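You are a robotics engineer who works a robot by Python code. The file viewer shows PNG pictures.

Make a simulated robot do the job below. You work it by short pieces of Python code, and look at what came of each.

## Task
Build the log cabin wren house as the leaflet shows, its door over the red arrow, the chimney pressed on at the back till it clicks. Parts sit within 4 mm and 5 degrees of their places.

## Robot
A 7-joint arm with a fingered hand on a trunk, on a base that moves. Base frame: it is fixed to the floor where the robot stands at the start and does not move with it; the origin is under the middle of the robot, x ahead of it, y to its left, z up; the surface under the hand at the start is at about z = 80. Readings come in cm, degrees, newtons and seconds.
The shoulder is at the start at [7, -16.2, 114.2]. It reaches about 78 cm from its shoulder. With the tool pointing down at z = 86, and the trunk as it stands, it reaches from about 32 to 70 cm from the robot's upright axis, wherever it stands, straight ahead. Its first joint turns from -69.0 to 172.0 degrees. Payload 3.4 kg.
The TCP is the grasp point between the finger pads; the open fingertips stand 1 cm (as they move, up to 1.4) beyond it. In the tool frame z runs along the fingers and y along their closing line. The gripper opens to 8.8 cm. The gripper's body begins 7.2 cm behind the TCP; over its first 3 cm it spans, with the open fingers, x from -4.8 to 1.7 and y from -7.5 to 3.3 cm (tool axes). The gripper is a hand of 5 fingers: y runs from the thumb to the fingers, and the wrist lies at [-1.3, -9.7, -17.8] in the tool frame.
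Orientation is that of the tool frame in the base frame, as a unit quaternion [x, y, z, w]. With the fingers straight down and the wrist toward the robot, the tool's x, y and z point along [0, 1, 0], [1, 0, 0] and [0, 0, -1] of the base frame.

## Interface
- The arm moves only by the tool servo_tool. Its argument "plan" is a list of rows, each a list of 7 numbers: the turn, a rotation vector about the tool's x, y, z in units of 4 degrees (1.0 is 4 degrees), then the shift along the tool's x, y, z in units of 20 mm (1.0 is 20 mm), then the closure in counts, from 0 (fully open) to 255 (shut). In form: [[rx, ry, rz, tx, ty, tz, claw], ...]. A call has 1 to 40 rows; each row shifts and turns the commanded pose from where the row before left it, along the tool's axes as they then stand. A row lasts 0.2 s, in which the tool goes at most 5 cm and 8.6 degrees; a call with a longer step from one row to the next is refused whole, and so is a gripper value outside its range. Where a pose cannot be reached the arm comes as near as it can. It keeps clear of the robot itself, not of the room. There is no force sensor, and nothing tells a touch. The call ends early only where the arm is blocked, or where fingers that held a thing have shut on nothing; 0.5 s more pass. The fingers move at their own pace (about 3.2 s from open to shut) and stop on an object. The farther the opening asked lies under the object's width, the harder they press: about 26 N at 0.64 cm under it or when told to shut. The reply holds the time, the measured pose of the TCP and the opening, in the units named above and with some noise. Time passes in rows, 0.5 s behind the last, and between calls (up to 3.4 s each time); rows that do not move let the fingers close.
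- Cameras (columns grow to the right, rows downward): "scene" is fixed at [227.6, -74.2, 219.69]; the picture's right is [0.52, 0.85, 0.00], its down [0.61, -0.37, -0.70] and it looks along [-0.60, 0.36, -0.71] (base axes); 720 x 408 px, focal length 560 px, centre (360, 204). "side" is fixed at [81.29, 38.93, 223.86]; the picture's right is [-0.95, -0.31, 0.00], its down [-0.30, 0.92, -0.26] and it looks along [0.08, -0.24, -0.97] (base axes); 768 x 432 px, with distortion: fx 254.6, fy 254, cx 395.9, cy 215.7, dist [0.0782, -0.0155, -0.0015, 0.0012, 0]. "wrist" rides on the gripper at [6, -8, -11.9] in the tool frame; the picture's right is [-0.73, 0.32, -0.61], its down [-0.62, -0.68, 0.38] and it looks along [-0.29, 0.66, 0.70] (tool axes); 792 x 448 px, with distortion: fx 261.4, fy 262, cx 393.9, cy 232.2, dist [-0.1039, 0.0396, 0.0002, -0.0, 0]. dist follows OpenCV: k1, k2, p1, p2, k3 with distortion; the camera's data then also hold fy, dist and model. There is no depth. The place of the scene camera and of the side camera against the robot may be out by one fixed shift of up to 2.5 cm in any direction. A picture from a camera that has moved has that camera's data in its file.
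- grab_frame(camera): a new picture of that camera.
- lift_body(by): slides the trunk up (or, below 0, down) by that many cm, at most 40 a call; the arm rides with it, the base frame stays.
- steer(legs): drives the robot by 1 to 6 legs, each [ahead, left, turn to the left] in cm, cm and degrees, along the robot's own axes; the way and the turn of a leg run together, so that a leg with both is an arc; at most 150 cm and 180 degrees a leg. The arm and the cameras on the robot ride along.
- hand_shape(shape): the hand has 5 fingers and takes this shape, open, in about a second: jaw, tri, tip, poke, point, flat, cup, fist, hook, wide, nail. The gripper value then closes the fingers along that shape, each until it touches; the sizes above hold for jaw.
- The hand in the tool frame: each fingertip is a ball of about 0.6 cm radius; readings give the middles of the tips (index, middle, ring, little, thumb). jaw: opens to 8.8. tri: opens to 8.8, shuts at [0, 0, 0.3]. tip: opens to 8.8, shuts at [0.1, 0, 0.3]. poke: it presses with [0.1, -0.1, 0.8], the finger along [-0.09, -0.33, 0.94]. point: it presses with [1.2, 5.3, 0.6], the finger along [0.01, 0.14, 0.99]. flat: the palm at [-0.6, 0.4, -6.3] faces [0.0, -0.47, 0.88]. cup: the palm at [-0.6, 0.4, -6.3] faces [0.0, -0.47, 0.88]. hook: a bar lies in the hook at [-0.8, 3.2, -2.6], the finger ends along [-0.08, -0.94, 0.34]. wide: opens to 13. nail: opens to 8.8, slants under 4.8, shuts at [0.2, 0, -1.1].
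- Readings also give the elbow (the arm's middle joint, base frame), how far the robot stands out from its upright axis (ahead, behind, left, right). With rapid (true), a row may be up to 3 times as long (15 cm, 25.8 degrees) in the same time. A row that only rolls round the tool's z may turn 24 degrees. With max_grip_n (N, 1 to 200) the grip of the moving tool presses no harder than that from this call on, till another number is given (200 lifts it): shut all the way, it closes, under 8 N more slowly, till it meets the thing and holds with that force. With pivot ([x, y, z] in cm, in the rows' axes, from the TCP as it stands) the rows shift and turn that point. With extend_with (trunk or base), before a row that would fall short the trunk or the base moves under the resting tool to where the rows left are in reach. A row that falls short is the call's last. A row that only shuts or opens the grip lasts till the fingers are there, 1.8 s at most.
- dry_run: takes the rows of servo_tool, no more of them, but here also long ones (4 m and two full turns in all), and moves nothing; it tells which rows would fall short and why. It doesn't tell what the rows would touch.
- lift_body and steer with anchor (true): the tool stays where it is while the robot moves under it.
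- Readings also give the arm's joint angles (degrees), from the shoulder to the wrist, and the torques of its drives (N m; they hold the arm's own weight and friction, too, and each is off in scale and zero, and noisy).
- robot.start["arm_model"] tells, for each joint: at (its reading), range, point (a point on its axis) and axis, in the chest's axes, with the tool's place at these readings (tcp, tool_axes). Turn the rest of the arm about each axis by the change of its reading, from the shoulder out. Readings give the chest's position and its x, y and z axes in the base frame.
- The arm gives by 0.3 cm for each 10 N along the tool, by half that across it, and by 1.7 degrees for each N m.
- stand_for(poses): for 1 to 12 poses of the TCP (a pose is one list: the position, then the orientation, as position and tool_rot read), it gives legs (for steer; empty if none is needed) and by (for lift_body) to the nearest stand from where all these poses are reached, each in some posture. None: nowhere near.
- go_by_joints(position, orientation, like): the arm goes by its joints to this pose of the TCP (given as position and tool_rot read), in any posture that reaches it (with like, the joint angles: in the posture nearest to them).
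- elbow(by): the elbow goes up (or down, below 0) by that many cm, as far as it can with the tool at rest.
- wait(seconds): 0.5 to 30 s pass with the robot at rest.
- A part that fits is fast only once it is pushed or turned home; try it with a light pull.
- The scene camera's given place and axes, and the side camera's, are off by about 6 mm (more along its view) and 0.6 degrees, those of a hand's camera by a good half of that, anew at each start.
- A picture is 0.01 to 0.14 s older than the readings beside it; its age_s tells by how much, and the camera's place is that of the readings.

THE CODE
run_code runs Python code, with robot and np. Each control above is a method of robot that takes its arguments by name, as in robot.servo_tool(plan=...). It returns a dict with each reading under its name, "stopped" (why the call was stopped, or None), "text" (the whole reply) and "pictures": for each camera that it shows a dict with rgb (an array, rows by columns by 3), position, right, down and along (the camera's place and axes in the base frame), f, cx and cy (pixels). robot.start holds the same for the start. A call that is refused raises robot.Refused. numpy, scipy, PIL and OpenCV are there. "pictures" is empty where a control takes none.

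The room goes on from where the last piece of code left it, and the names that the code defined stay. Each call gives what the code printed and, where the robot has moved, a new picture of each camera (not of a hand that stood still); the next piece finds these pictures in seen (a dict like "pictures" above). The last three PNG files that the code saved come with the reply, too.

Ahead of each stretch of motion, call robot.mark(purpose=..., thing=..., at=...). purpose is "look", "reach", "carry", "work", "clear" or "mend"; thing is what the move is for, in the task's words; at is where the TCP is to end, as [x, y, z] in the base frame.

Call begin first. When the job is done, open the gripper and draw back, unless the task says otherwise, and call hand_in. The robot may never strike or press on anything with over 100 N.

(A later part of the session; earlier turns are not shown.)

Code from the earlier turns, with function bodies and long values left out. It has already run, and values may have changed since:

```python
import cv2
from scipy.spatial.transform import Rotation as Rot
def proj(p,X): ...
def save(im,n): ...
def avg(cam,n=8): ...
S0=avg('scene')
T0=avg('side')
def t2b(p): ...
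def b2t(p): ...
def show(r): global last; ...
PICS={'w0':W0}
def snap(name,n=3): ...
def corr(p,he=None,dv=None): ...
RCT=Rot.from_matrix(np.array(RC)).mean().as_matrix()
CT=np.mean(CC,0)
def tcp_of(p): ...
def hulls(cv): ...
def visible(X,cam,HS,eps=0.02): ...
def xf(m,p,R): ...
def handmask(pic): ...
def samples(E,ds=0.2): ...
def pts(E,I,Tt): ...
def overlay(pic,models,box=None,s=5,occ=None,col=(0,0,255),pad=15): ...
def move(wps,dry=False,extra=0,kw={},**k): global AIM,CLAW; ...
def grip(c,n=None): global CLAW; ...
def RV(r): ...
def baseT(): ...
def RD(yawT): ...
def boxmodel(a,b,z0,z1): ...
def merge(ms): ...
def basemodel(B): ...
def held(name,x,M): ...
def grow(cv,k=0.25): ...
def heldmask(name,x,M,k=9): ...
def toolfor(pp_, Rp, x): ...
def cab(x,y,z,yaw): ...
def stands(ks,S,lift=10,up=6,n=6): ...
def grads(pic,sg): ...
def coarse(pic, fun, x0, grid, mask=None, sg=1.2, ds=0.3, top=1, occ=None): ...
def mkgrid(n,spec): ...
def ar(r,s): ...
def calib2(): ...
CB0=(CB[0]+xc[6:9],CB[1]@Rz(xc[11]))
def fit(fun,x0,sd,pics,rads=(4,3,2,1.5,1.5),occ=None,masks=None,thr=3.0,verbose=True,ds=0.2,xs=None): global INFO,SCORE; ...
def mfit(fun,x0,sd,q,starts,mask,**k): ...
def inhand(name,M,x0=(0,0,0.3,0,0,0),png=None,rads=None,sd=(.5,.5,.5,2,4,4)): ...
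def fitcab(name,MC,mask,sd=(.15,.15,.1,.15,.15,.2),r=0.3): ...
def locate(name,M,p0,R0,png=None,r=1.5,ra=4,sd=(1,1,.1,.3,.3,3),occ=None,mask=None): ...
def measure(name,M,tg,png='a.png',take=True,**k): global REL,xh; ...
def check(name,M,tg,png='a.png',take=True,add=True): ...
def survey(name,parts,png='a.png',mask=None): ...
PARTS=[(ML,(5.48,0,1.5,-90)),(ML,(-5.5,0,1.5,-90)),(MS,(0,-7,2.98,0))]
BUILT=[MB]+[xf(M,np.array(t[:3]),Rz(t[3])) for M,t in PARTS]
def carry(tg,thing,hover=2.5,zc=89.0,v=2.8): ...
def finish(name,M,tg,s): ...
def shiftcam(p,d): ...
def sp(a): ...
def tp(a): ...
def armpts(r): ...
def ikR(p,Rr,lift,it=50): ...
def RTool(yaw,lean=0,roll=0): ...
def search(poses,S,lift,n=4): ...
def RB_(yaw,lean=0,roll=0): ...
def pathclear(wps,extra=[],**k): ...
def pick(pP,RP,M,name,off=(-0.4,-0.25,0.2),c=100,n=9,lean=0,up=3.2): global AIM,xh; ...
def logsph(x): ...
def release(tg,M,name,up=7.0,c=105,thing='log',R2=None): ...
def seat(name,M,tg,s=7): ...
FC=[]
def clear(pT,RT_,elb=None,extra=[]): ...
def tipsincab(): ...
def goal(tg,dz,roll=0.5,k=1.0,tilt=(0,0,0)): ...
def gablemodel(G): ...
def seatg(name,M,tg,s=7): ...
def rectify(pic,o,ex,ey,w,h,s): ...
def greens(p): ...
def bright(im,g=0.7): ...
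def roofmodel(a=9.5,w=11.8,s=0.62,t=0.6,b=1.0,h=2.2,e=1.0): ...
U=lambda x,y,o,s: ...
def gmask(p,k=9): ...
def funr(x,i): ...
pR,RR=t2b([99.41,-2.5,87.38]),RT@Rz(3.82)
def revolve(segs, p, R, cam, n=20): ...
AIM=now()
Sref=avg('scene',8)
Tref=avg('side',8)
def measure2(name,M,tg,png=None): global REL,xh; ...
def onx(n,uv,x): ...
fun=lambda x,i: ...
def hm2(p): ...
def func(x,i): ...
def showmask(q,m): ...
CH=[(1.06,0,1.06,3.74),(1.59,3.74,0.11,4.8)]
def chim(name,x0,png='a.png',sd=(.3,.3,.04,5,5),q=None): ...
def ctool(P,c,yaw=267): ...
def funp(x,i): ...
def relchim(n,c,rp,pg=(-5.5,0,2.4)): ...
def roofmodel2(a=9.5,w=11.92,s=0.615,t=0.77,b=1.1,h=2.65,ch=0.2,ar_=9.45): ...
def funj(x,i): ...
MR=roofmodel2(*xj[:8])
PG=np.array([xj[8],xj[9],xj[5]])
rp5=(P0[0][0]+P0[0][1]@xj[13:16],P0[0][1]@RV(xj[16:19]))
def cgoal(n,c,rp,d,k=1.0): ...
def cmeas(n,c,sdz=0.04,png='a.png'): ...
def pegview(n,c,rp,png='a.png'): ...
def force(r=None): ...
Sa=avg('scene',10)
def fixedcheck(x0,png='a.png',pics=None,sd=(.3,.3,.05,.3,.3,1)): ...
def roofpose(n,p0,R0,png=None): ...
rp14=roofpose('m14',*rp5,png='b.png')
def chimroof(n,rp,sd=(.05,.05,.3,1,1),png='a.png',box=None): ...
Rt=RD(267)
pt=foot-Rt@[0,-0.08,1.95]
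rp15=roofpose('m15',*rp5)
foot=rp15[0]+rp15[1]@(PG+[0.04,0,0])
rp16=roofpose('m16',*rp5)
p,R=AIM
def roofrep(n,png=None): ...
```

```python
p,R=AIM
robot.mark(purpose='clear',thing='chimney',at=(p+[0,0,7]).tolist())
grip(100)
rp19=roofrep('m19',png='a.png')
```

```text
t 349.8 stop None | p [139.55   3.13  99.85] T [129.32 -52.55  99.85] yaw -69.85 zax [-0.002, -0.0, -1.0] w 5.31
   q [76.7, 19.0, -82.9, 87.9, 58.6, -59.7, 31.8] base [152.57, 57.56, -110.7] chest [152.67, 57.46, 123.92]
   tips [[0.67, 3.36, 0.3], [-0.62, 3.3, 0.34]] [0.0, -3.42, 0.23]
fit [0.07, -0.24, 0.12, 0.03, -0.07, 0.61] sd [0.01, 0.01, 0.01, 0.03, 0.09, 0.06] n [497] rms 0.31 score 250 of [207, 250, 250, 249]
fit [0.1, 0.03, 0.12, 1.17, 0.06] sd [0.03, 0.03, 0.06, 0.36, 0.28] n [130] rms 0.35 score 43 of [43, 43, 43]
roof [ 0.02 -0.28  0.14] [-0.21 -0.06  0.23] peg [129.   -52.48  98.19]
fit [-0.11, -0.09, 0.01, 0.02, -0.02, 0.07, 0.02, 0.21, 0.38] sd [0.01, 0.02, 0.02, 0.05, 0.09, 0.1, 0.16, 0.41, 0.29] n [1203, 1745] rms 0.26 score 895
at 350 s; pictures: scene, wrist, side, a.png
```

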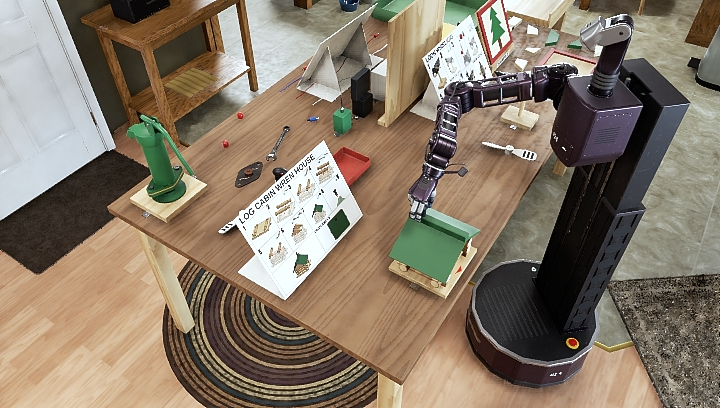

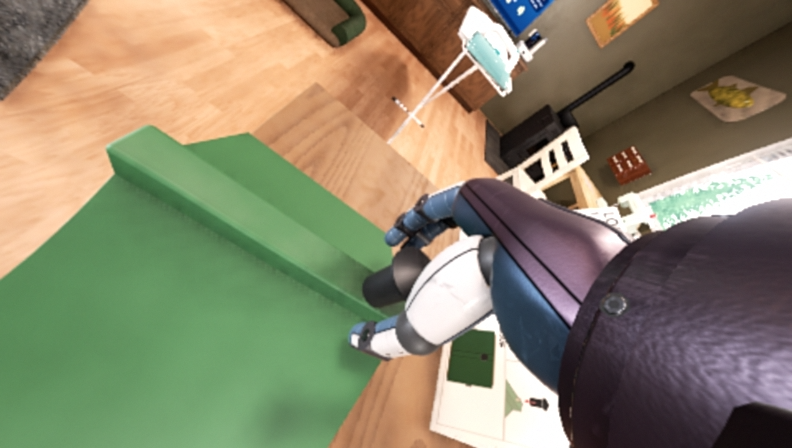

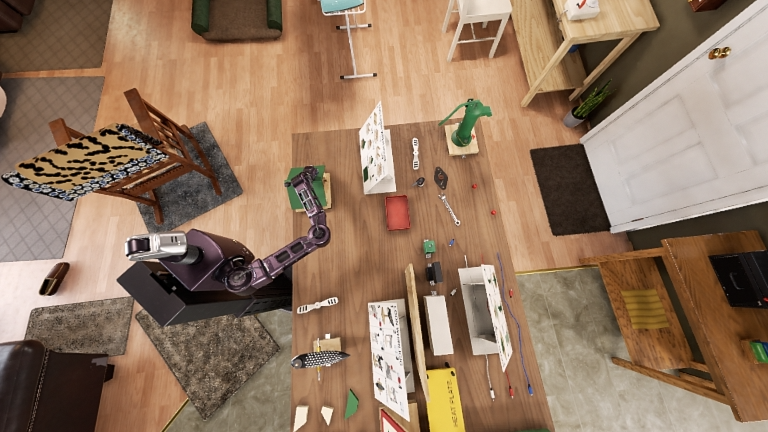

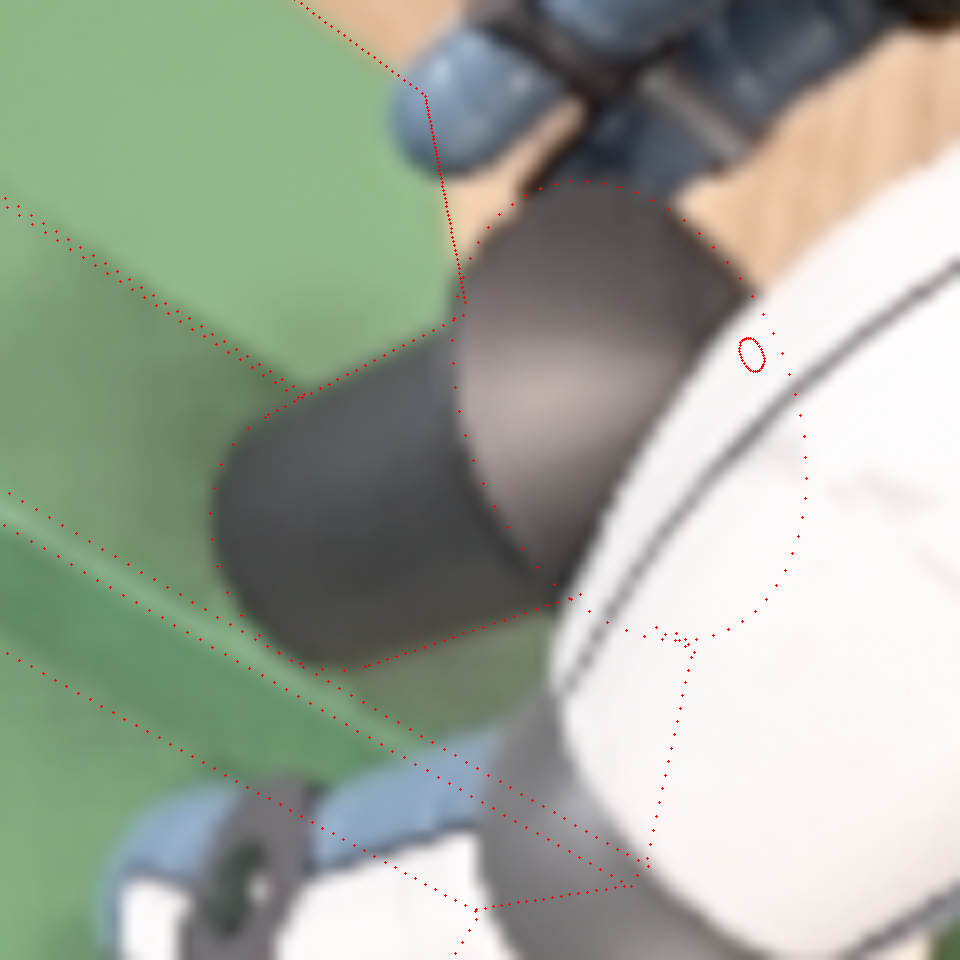

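```python
p,R=AIM; pf=t2b([113,-28,103]); Rf=RD(290)
q=dict(PICS['m19']); q['position']=pf+Rf@CT; q['right'],q['down'],q['along']=(Rf@RCT).T; q=corr(q)
X=np.array([cab(a,b,z,0)[0] for a in (-10,10) for b in (-12,12) for z in (0,7)]+[cab(-5.5,0,21.5,0)[0],cab(9.5,0,16.5,0)[0]]); uv=proj(q,X); print(uv.min(0),uv.max(0))
robot.mark(purpose='clear',thing='chimney',at=pf.tolist())
move([(p+[0,0,3],R,90,1.5),(p+[0,0,7],R,60,2.2),(t2b([123,-43,107]),RD(276),10),(pf,Rf,0)],v=3.0,blend=1.2)
snap('z1',10)
PARTS[-1]=(MR,(0,0,13.93,0)); survey('z1',PARTS,png='a.png')
fixedcheck(np.zeros(6),png='b.png',sd=(.3,.3,.05,1,1,1))
```

```text
[228.83  10.4 ] [424.03 209.44]
t 354.0 stop None | p [114.71  19.18 102.89] T [112.89 -27.95 102.89] yaw -46.67 zax [-0.005, 0.002, -1.0] w 8.73
   q [71.2, 63.7, -70.7, 97.7, 102.6, -62.5, -36.1] base [152.57, 57.56, -110.7] chest [152.6, 57.5, 123.99]
   err T [-0.16  0.05 -0.05] [ 0.24  0.07 -0.1 ] 15 rows
[[ 0.06 -0.19 -0.02 -0.09  0.02  0.  ]
 [-0.03  0.02 -0.2  -0.31 -0.08  0.2 ]
 [-0.05  0.03 -0.13 -0.28  0.23 -0.52]
 [-0.09 -0.03  0.09  0.04  0.26 -0.37]
 [-0.04 -0.   -0.02 -0.06 -0.27  0.52]
 [-0.01 -0.08  0.22  0.32 -0.03  0.04]
 [-0.04 -0.1   0.19  0.23  0.05  0.16]
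 [-0.11 -0.04  0.08  0.17  0.36 -0.09]
 [ 0.   -0.01  0.05 -0.    0.03  0.05]
 [ 0.   -0.    0.   -0.   -0.   -0.  ]
 [ 0.02  0.   -0.   -0.    0.02  0.12]
 [-0.2   0.13  0.41  0.14  0.78 -1.04]]
fit [-0.11, -0.09, 0.01, -0.02, 0.03, 0.01, 0.06, 0.01, 0.28] sd [0.01, 0.02, 0.02, 0.03, 0.05, 0.05, 0.16, 0.37, 0.27] n [1216, 1743] rms 0.26 score 907
at 354 s; pictures: scene, wrist, side, a.png, b.png
```

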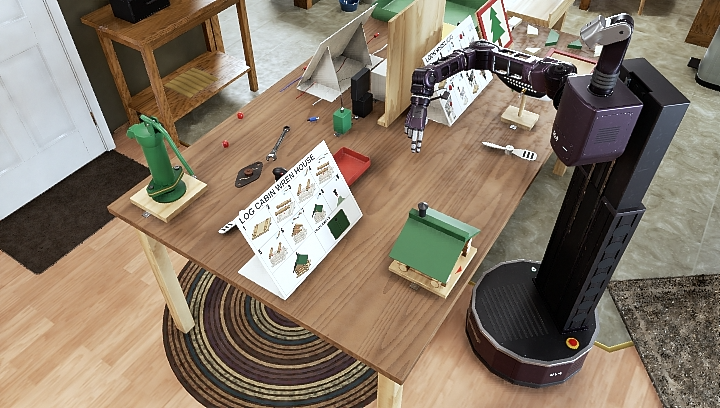

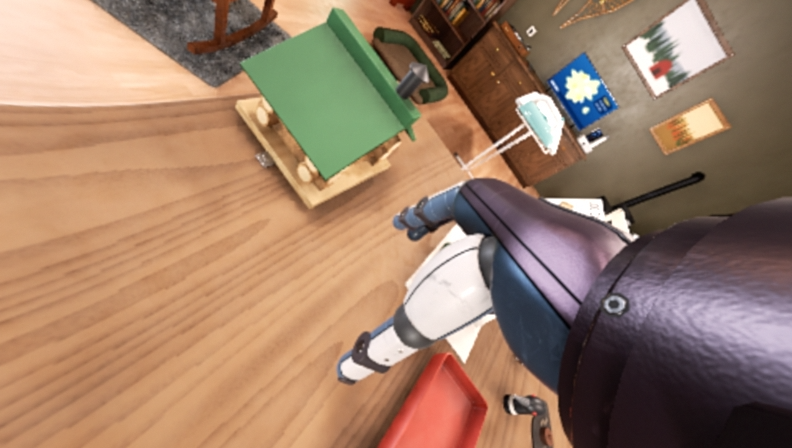

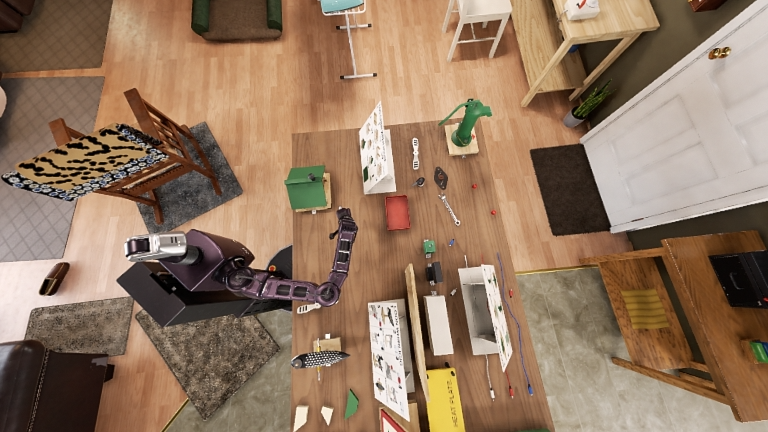

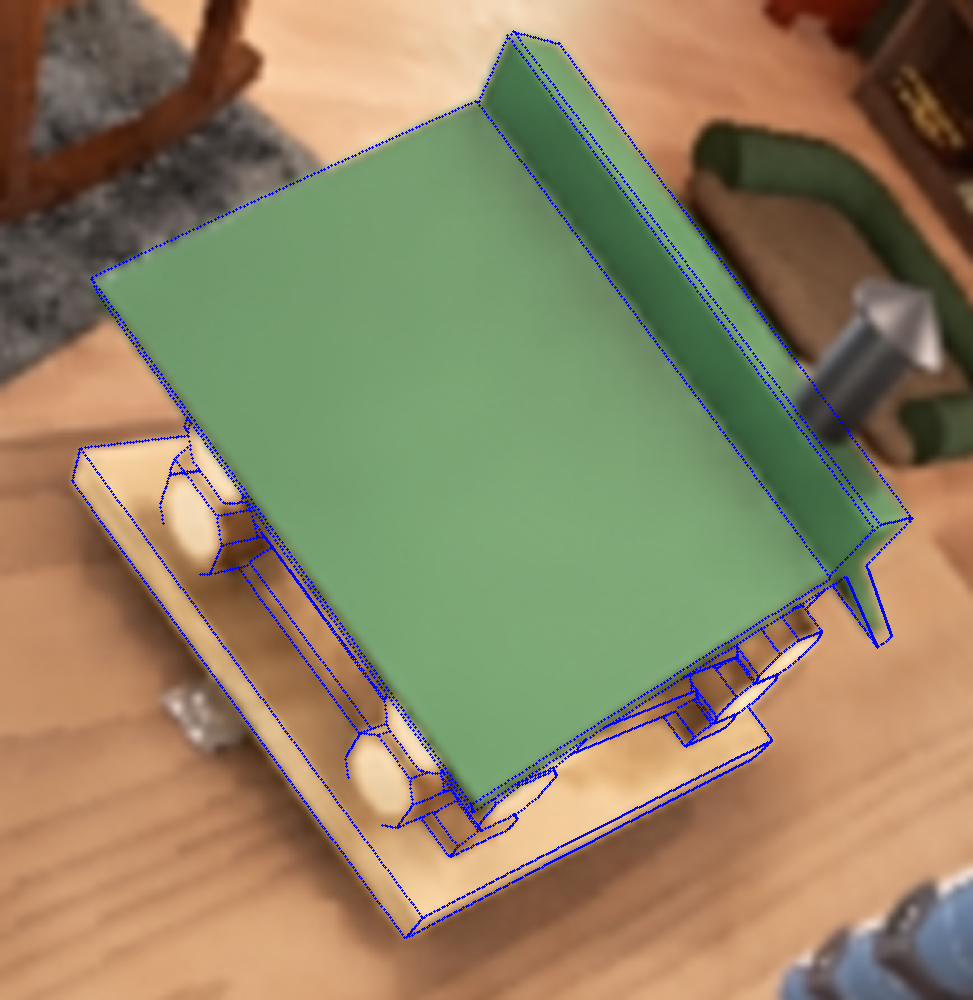

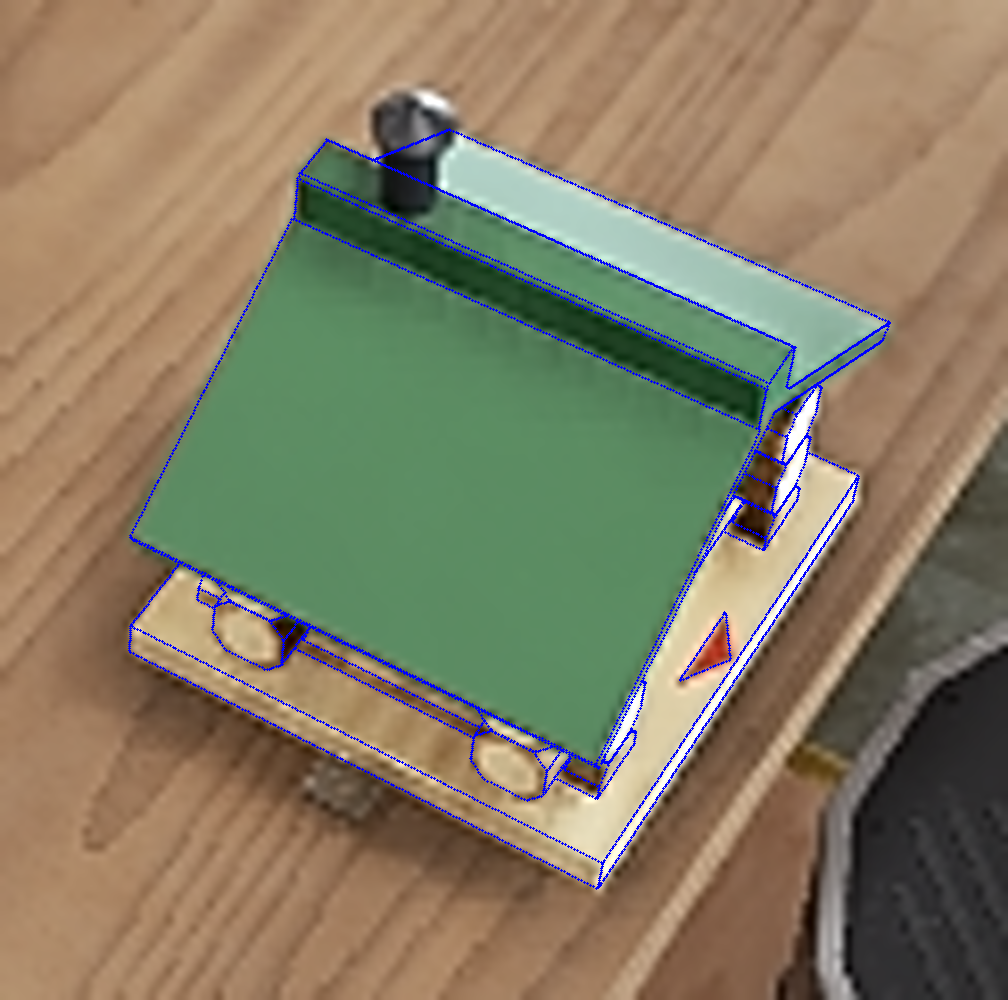

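```python
S1=avg('scene',12); T1=avg('side',12); MC=merge(BUILT[:11])
Q=[corr(PICS['z1']),corr(S1,FC[0]),corr(Sref,FC[0]),corr(T1,FC[1]),corr(Tref,FC[1])]
def fun(x,i):
    d=x[[11,17,17,23,23][i]:][:6]; p=CB0[0]+CB0[1]@d[:3]; R=CB0[1]@RV(d[3:])
    if i in (2,4): return xf(MC,p,R)
    pr=p+R@(np.array([0,0,13.93])+x[:3]); Rr=R@RV(x[3:6])
    return merge([xf(MC,p,R),xf(MR,pr,Rr),revolve(CH,pr+Rr@(PG+x[6:9]),Rr@RV([x[9],x[10],0]),Q[i]['position'],24)])
mT=cv2.dilate(greens(Tref).astype(np.uint8),np.ones((5,5),np.uint8))>0; mT[190:]=True
xz=fit(fun,np.zeros(29),[.3,.3,.3,1,1,1,.05,.05,.3,2,2]+[.12,.12,.1,.15,.15,.2]+[.2,.2,.1,.05,.05,.1]*2,Q,masks=[handmask(Q[0]),None,None,None,mT],rads=(2.5,2,1.5,1.2),ds=0.3,verbose=False)
print('roof',xz[:6],'chimney',xz[6:11],'cams',xz[11:].reshape(3,6)); print(INFO[-260:])
save(overlay(Q[0],[fun(xz,0)]),'a.png')
save(np.vstack([np.hstack([S0['rgb'],S1['rgb']]),np.hstack([cv2.resize(T0['rgb'],(720,405)),cv2.resize(T1['rgb'],(720,405))])]),'b.png')
d1=np.clip(np.abs(S0['rgb'].astype(int)-S1['rgb'])*3,0,255).astype(np.uint8); d2=np.clip(np.abs(T0['rgb'].astype(int)-T1['rgb'])*3,0,255).astype(np.uint8)
save(np.vstack([cv2.resize(d1,(1152,653)),cv2.resize(d2,(1152,648))]),'c.png')
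```

```text
roof [-0.01 -0.1   0.14 -0.16 -0.29 -0.17] chimney [0.06 0.   0.21 0.32 0.96] cams [[ 0.02 -0.18  0.02 -0.22  0.03 -0.14]
 [-0.05 -0.21  0.17  0.03 -0.05 -0.02]
 [-0.34 -0.16  0.01  0.01 -0.    0.01]]
34, -0.16, 0.01, 0.01, -0.0, 0.01] sd [0.02, 0.02, 0.02, 0.12, 0.12, 0.1, 0.03, 0.04, 0.03, 0.83, 0.69, 0.02, 0.02, 0.03, 0.1, 0.09, 0.08, 0.02, 0.06, 0.08, 0.05, 0.05, 0.07, 0.04, 0.05, 0.09, 0.05, 0.05, 0.09] n [995, 1257, 1735, 849, 565] rms 0.30 score 1656
at 354 s; pictures: a.png, b.png, c.png
```

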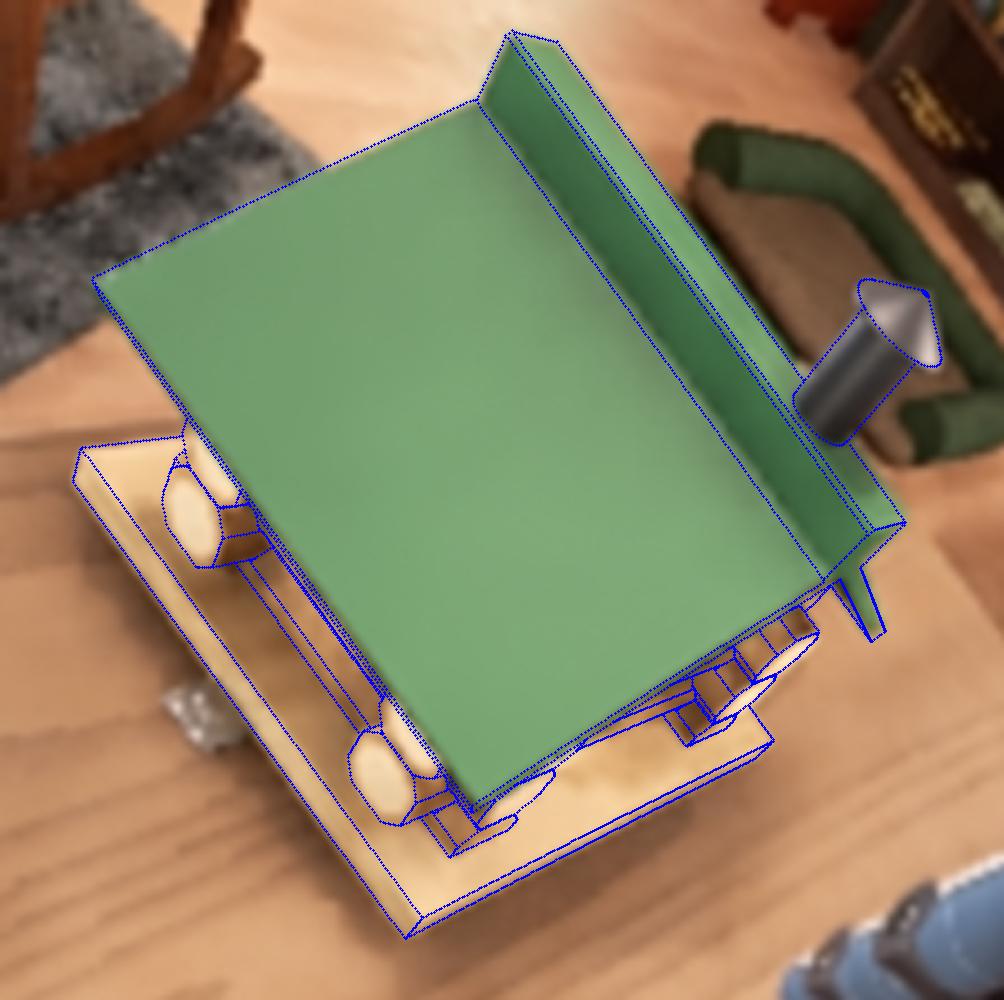

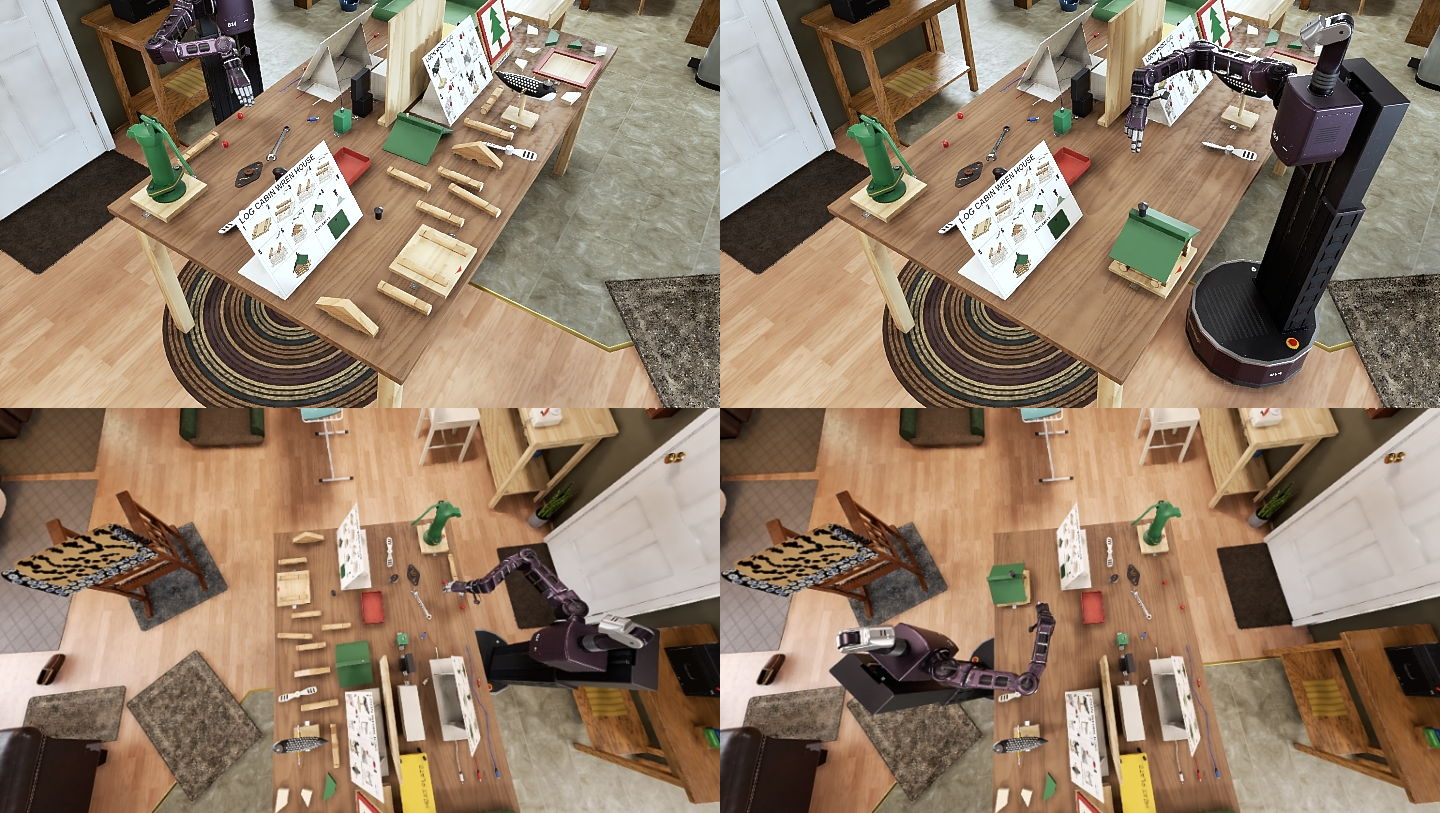

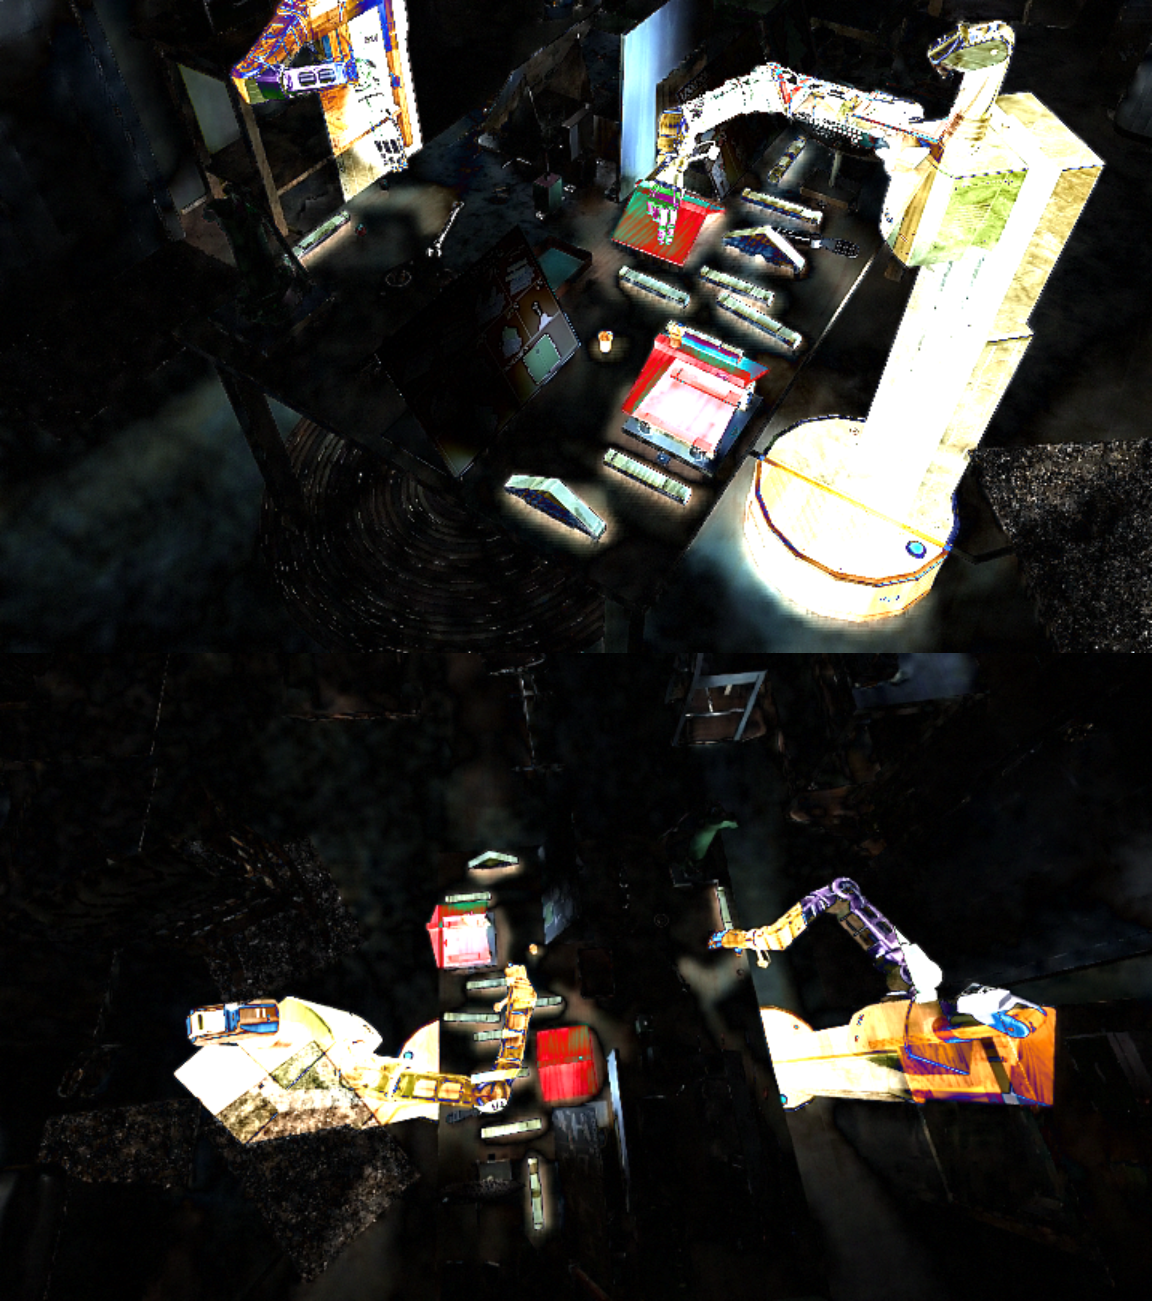

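```python
q=corr(PICS['z1'])
rpz=roofpose('z1',*rp5)
print('roof',CB0[1].T@(rpz[0]-CB0[0])-[0,0,13.93],np.degrees(Rot.from_matrix(CB0[1].T@rpz[1]).as_rotvec()))
fun=lambda x,i: revolve(CH,rpz[0]+rpz[1]@(PG+x[:3]),rpz[1]@RV([x[3],x[4],0]),q['position'],32)
x=fit(fun,np.zeros(5),[.1,.02,.3,1,1],[q],rads=(3,2,1.5,1.5),ds=0.08)
# upright virtual view of the chimney
c=rpz[0]+rpz[1]@(PG+[0,0,1.2]); al=c-q['position']; al/=np.linalg.norm(al); ex=np.cross(al,[0,0,1]); ex/=np.linalg.norm(ex); ey=np.cross(al,ex)
o=c-ex*5-ey*4.5; im=bright(rectify(PICS['z1'],o,ex,ey,10,9,70)); im2=im.copy()
m=merge([fun(np.r_[x[:2],0,0,0],0),xf(MR,*rpz)]); I,Tt=samples(m[0],0.08); X=pts(m[0],I,Tt); X=X[visible(X,q['position'],hulls(m[1]))]
d=X-q['position']; Y=q['position']+d*(((c-q['position'])@al)/(d@al))[:,None]-o
for a,b in zip(Y@ex*70,Y@ey*70): cv2.circle(im2,(int(round(a)),int(round(b))),1,(255,0,0),-1)
save(np.hstack([im,im2]),'a.png')
qs=corr(S1,FC[0]); f2=lambda x,i: merge([xf(MR,rp5[0]+x[:3],CB0[1]),revolve(CH,rp5[0]+x[:3]+CB0[1]@(PG+[x[3],0,x[4]]),CB0[1],qs['position'],24)])
xs_=fit(f2,np.zeros(5),[.3,.3,.05,.1,.3],[qs],rads=(2,1.5,1.2,1),ds=0.1); save(overlay(qs,[f2(xs_,0)],box=(400,192,450,235),s=18),'b.png')
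```

```text
fit [-0.06, -0.05, 0.36, 0.6, 0.88, -0.35] sd [0.02, 0.03, 0.02, 0.13, 0.13, 0.11] n [679] rms 0.44 score 262 of [259, 262, 262, 262]
roof [-0.12 -0.08  0.38] [ 0.36  0.89 -0.74]
fit [0.12, 0.0, -0.03, -0.65, -0.15] sd [0.04, 0.02, 0.03, 0.77, 0.68] n [210] rms 0.27 score 32
fit [-0.06, -0.05, 0.0, -0.0, 0.09] sd [0.04, 0.04, 0.05, 0.06, 0.11] n [1908] rms 0.13 score 234
at 354 s; pictures: a.png, b.png
```

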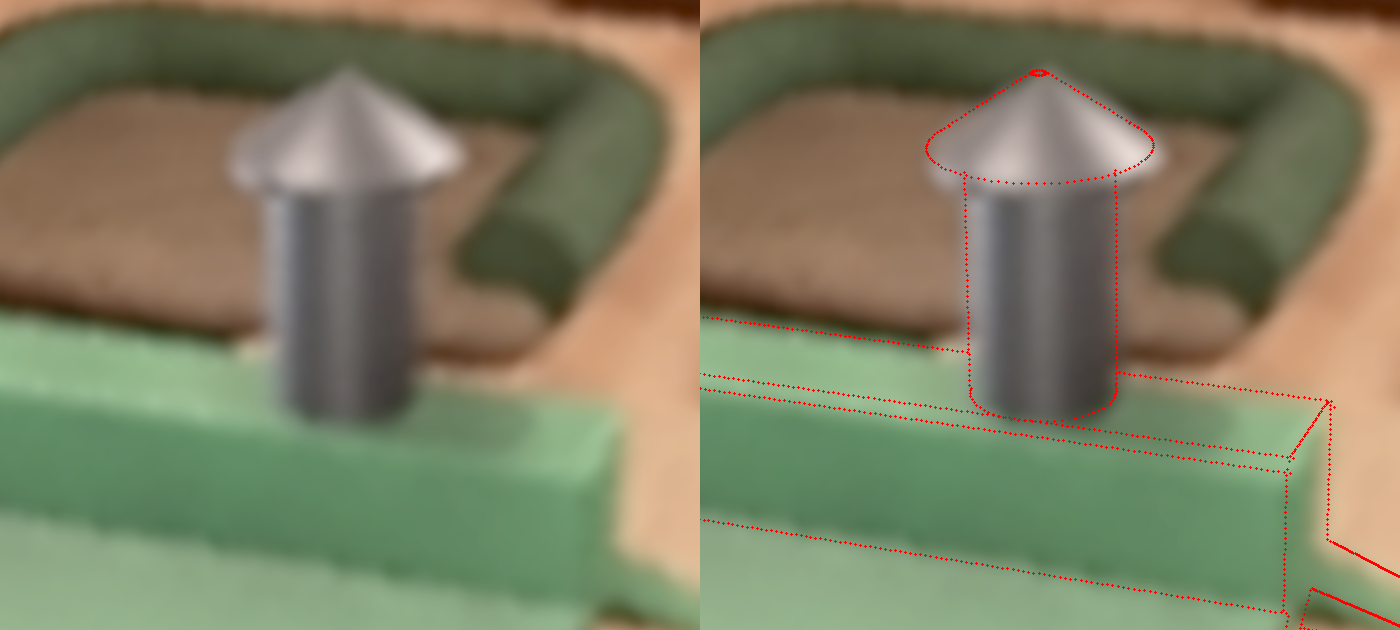

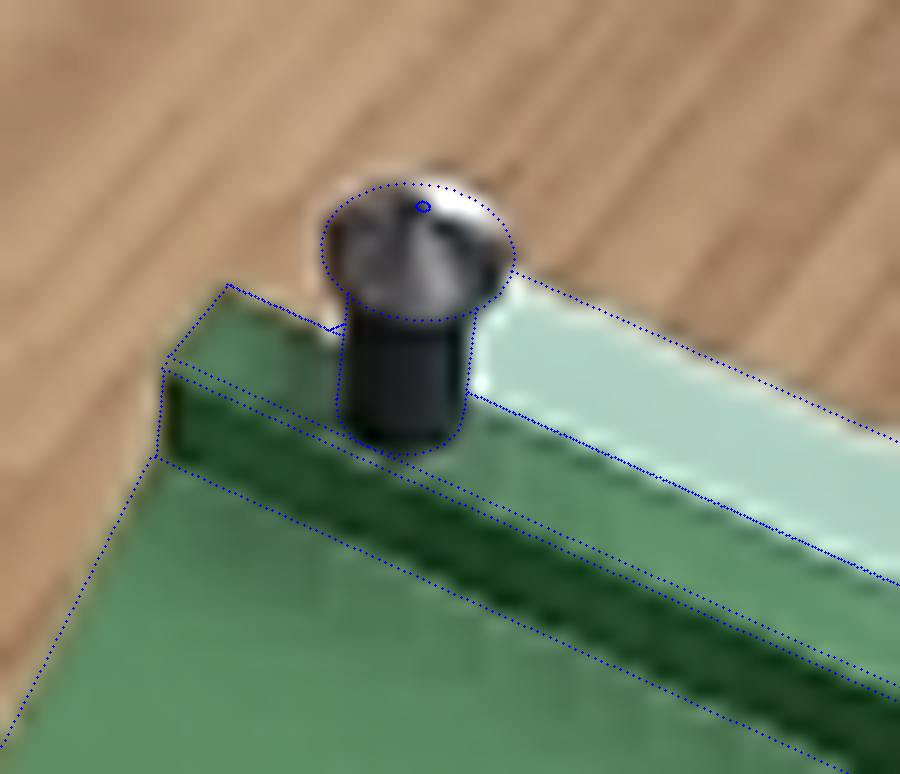

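```python
MALL=merge([MC,xf(MR,np.array([0,-0.05,13.98]),np.eye(3))]); q0=corr(PICS['z1']); hm=handmask(q0)
print({k:v for k,v in q0.items() if k in('f','fy','cx','cy','dist')})
def score(n,M,sx,sy):
    q=dict(corr(PICS[n])); q['f']*=sx; q['fy']*=sy
    x=fit(lambda x,i: xf(M,CB0[0]+CB0[1]@x[:3],CB0[1]@RV(x[3:])),np.zeros(6),[.4,.4,.4,.5,.5,.5],[q],rads=(3,2,1.5,1.5),ds=0.3,verbose=False); return round(SCORE),x.round(2).tolist()
for s in ((1,1),(1.01,1.01),(0.99,0.99),(1.01,1),(1,1.01)): print('z1',s,score('z1',MALL,*s))
# roof alone, seen from far on the table, against its true flat rest
for n in ('k4','g4','g0'):
    q=corr(PICS[n]); x=fit(lambda x,i: xf(MR,pR+RR@x[:3],RR@RV(x[3:])),np.zeros(6),[.3,.3,.3,1,1,1],[q],masks=[gmask(q)],rads=(3,2,1.5,1.5),verbose=False,thr=2); print(n,x)
# scene camera: loaded roof (pressed at 12 N) against now
for nm,s in (('pressed',Sa),('now',S1)): print(nm); fixedcheck(np.zeros(6),png=None,pics=(s,None),sd=(.3,.3,.3,1,1,1))
a,b=[cv2.resize(s['rgb'][195:305,380:490],None,fx=6,fy=6,interpolation=cv2.INTER_CUBIC) for s in (Sa,S1)]
save(np.hstack([b,np.clip(128+(b.astype(int)-a)*2,0,255).astype(np.uint8)]),'a.png')
```

```text
{'f': 261.4, 'cx': 393.9, 'cy': 232.2, 'fy': 262.0, 'dist': array([-0.1 ,  0.04,  0.  , -0.  ,  0.  ])}
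z1 (1, 1) (489, [-0.2, 0.06, 0.26, 0.66, 0.59, -0.39])
z1 (1.01, 1.01) (500, [-0.23, -0.21, -0.0, 0.67, 0.6, -0.41])
z1 (0.99, 0.99) (413, [-0.05, 0.19, 0.42, -0.04, 0.25, -0.3])
z1 (1.01, 1) (500, [-0.09, -0.19, 0.19, 0.46, 0.25, -0.29])
z1 (1, 1.01) (492, [-0.35, 0.07, 0.11, 0.8, 0.96, -0.38])
k4 [ 0.   -0.06  0.02 -0.18  0.33 -0.2 ]
g4 [-0.26 -0.52 -0.21 -3.15  0.58 -0.69]
g0 [ 0.05  0.1   0.02  1.41 -0.09  0.  ]
pressed
fit [-0.11, -0.08, 0.01, 0.07, -0.1, 0.21, 0.11, 0.15, 0.33] sd [0.01, 0.02, 0.02, 0.06, 0.15, 0.17, 0.16, 0.37, 0.26] n [1224, 1745] rms 0.26 score 900
now
fit [-0.11, -0.09, 0.01, 0.02, -0.06, 0.11, 0.06, 0.01, 0.3] sd [0.01, 0.02, 0.02, 0.06, 0.15, 0.17, 0.16, 0.37, 0.27] n [1216, 1739] rms 0.26 score 907
at 354 s; pictures: a.png
```

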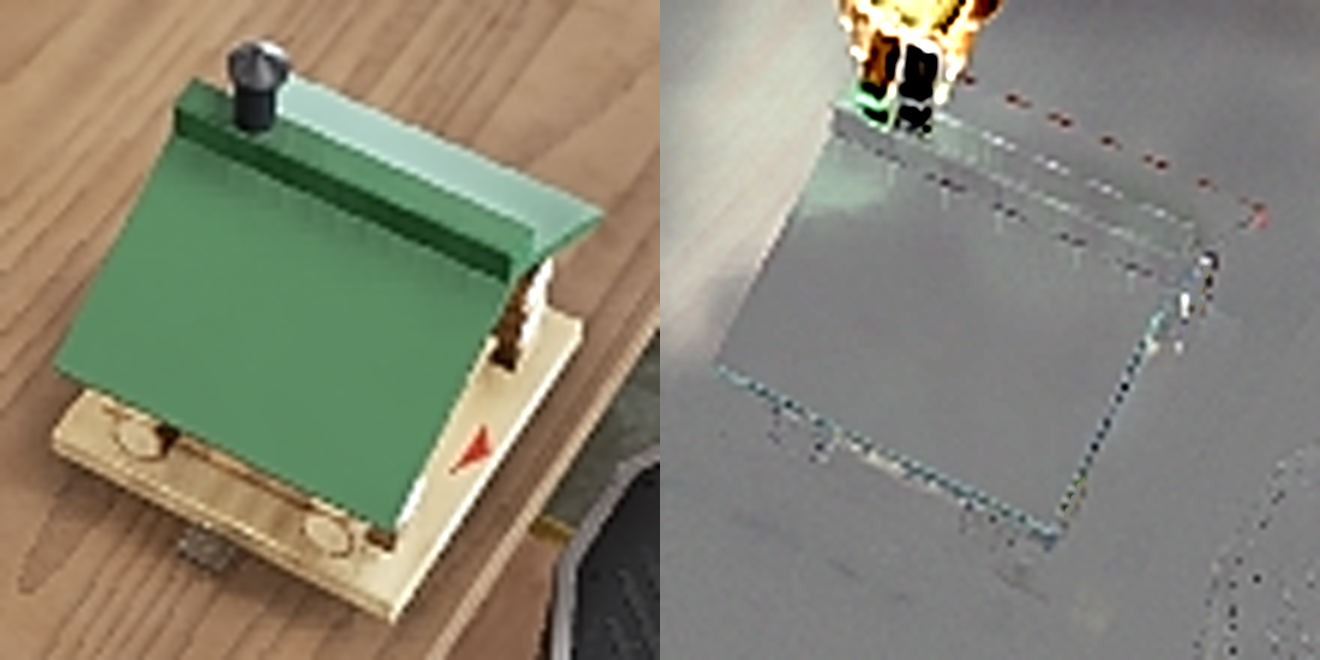

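Request:
hand_in()

```text
Handed in.
```

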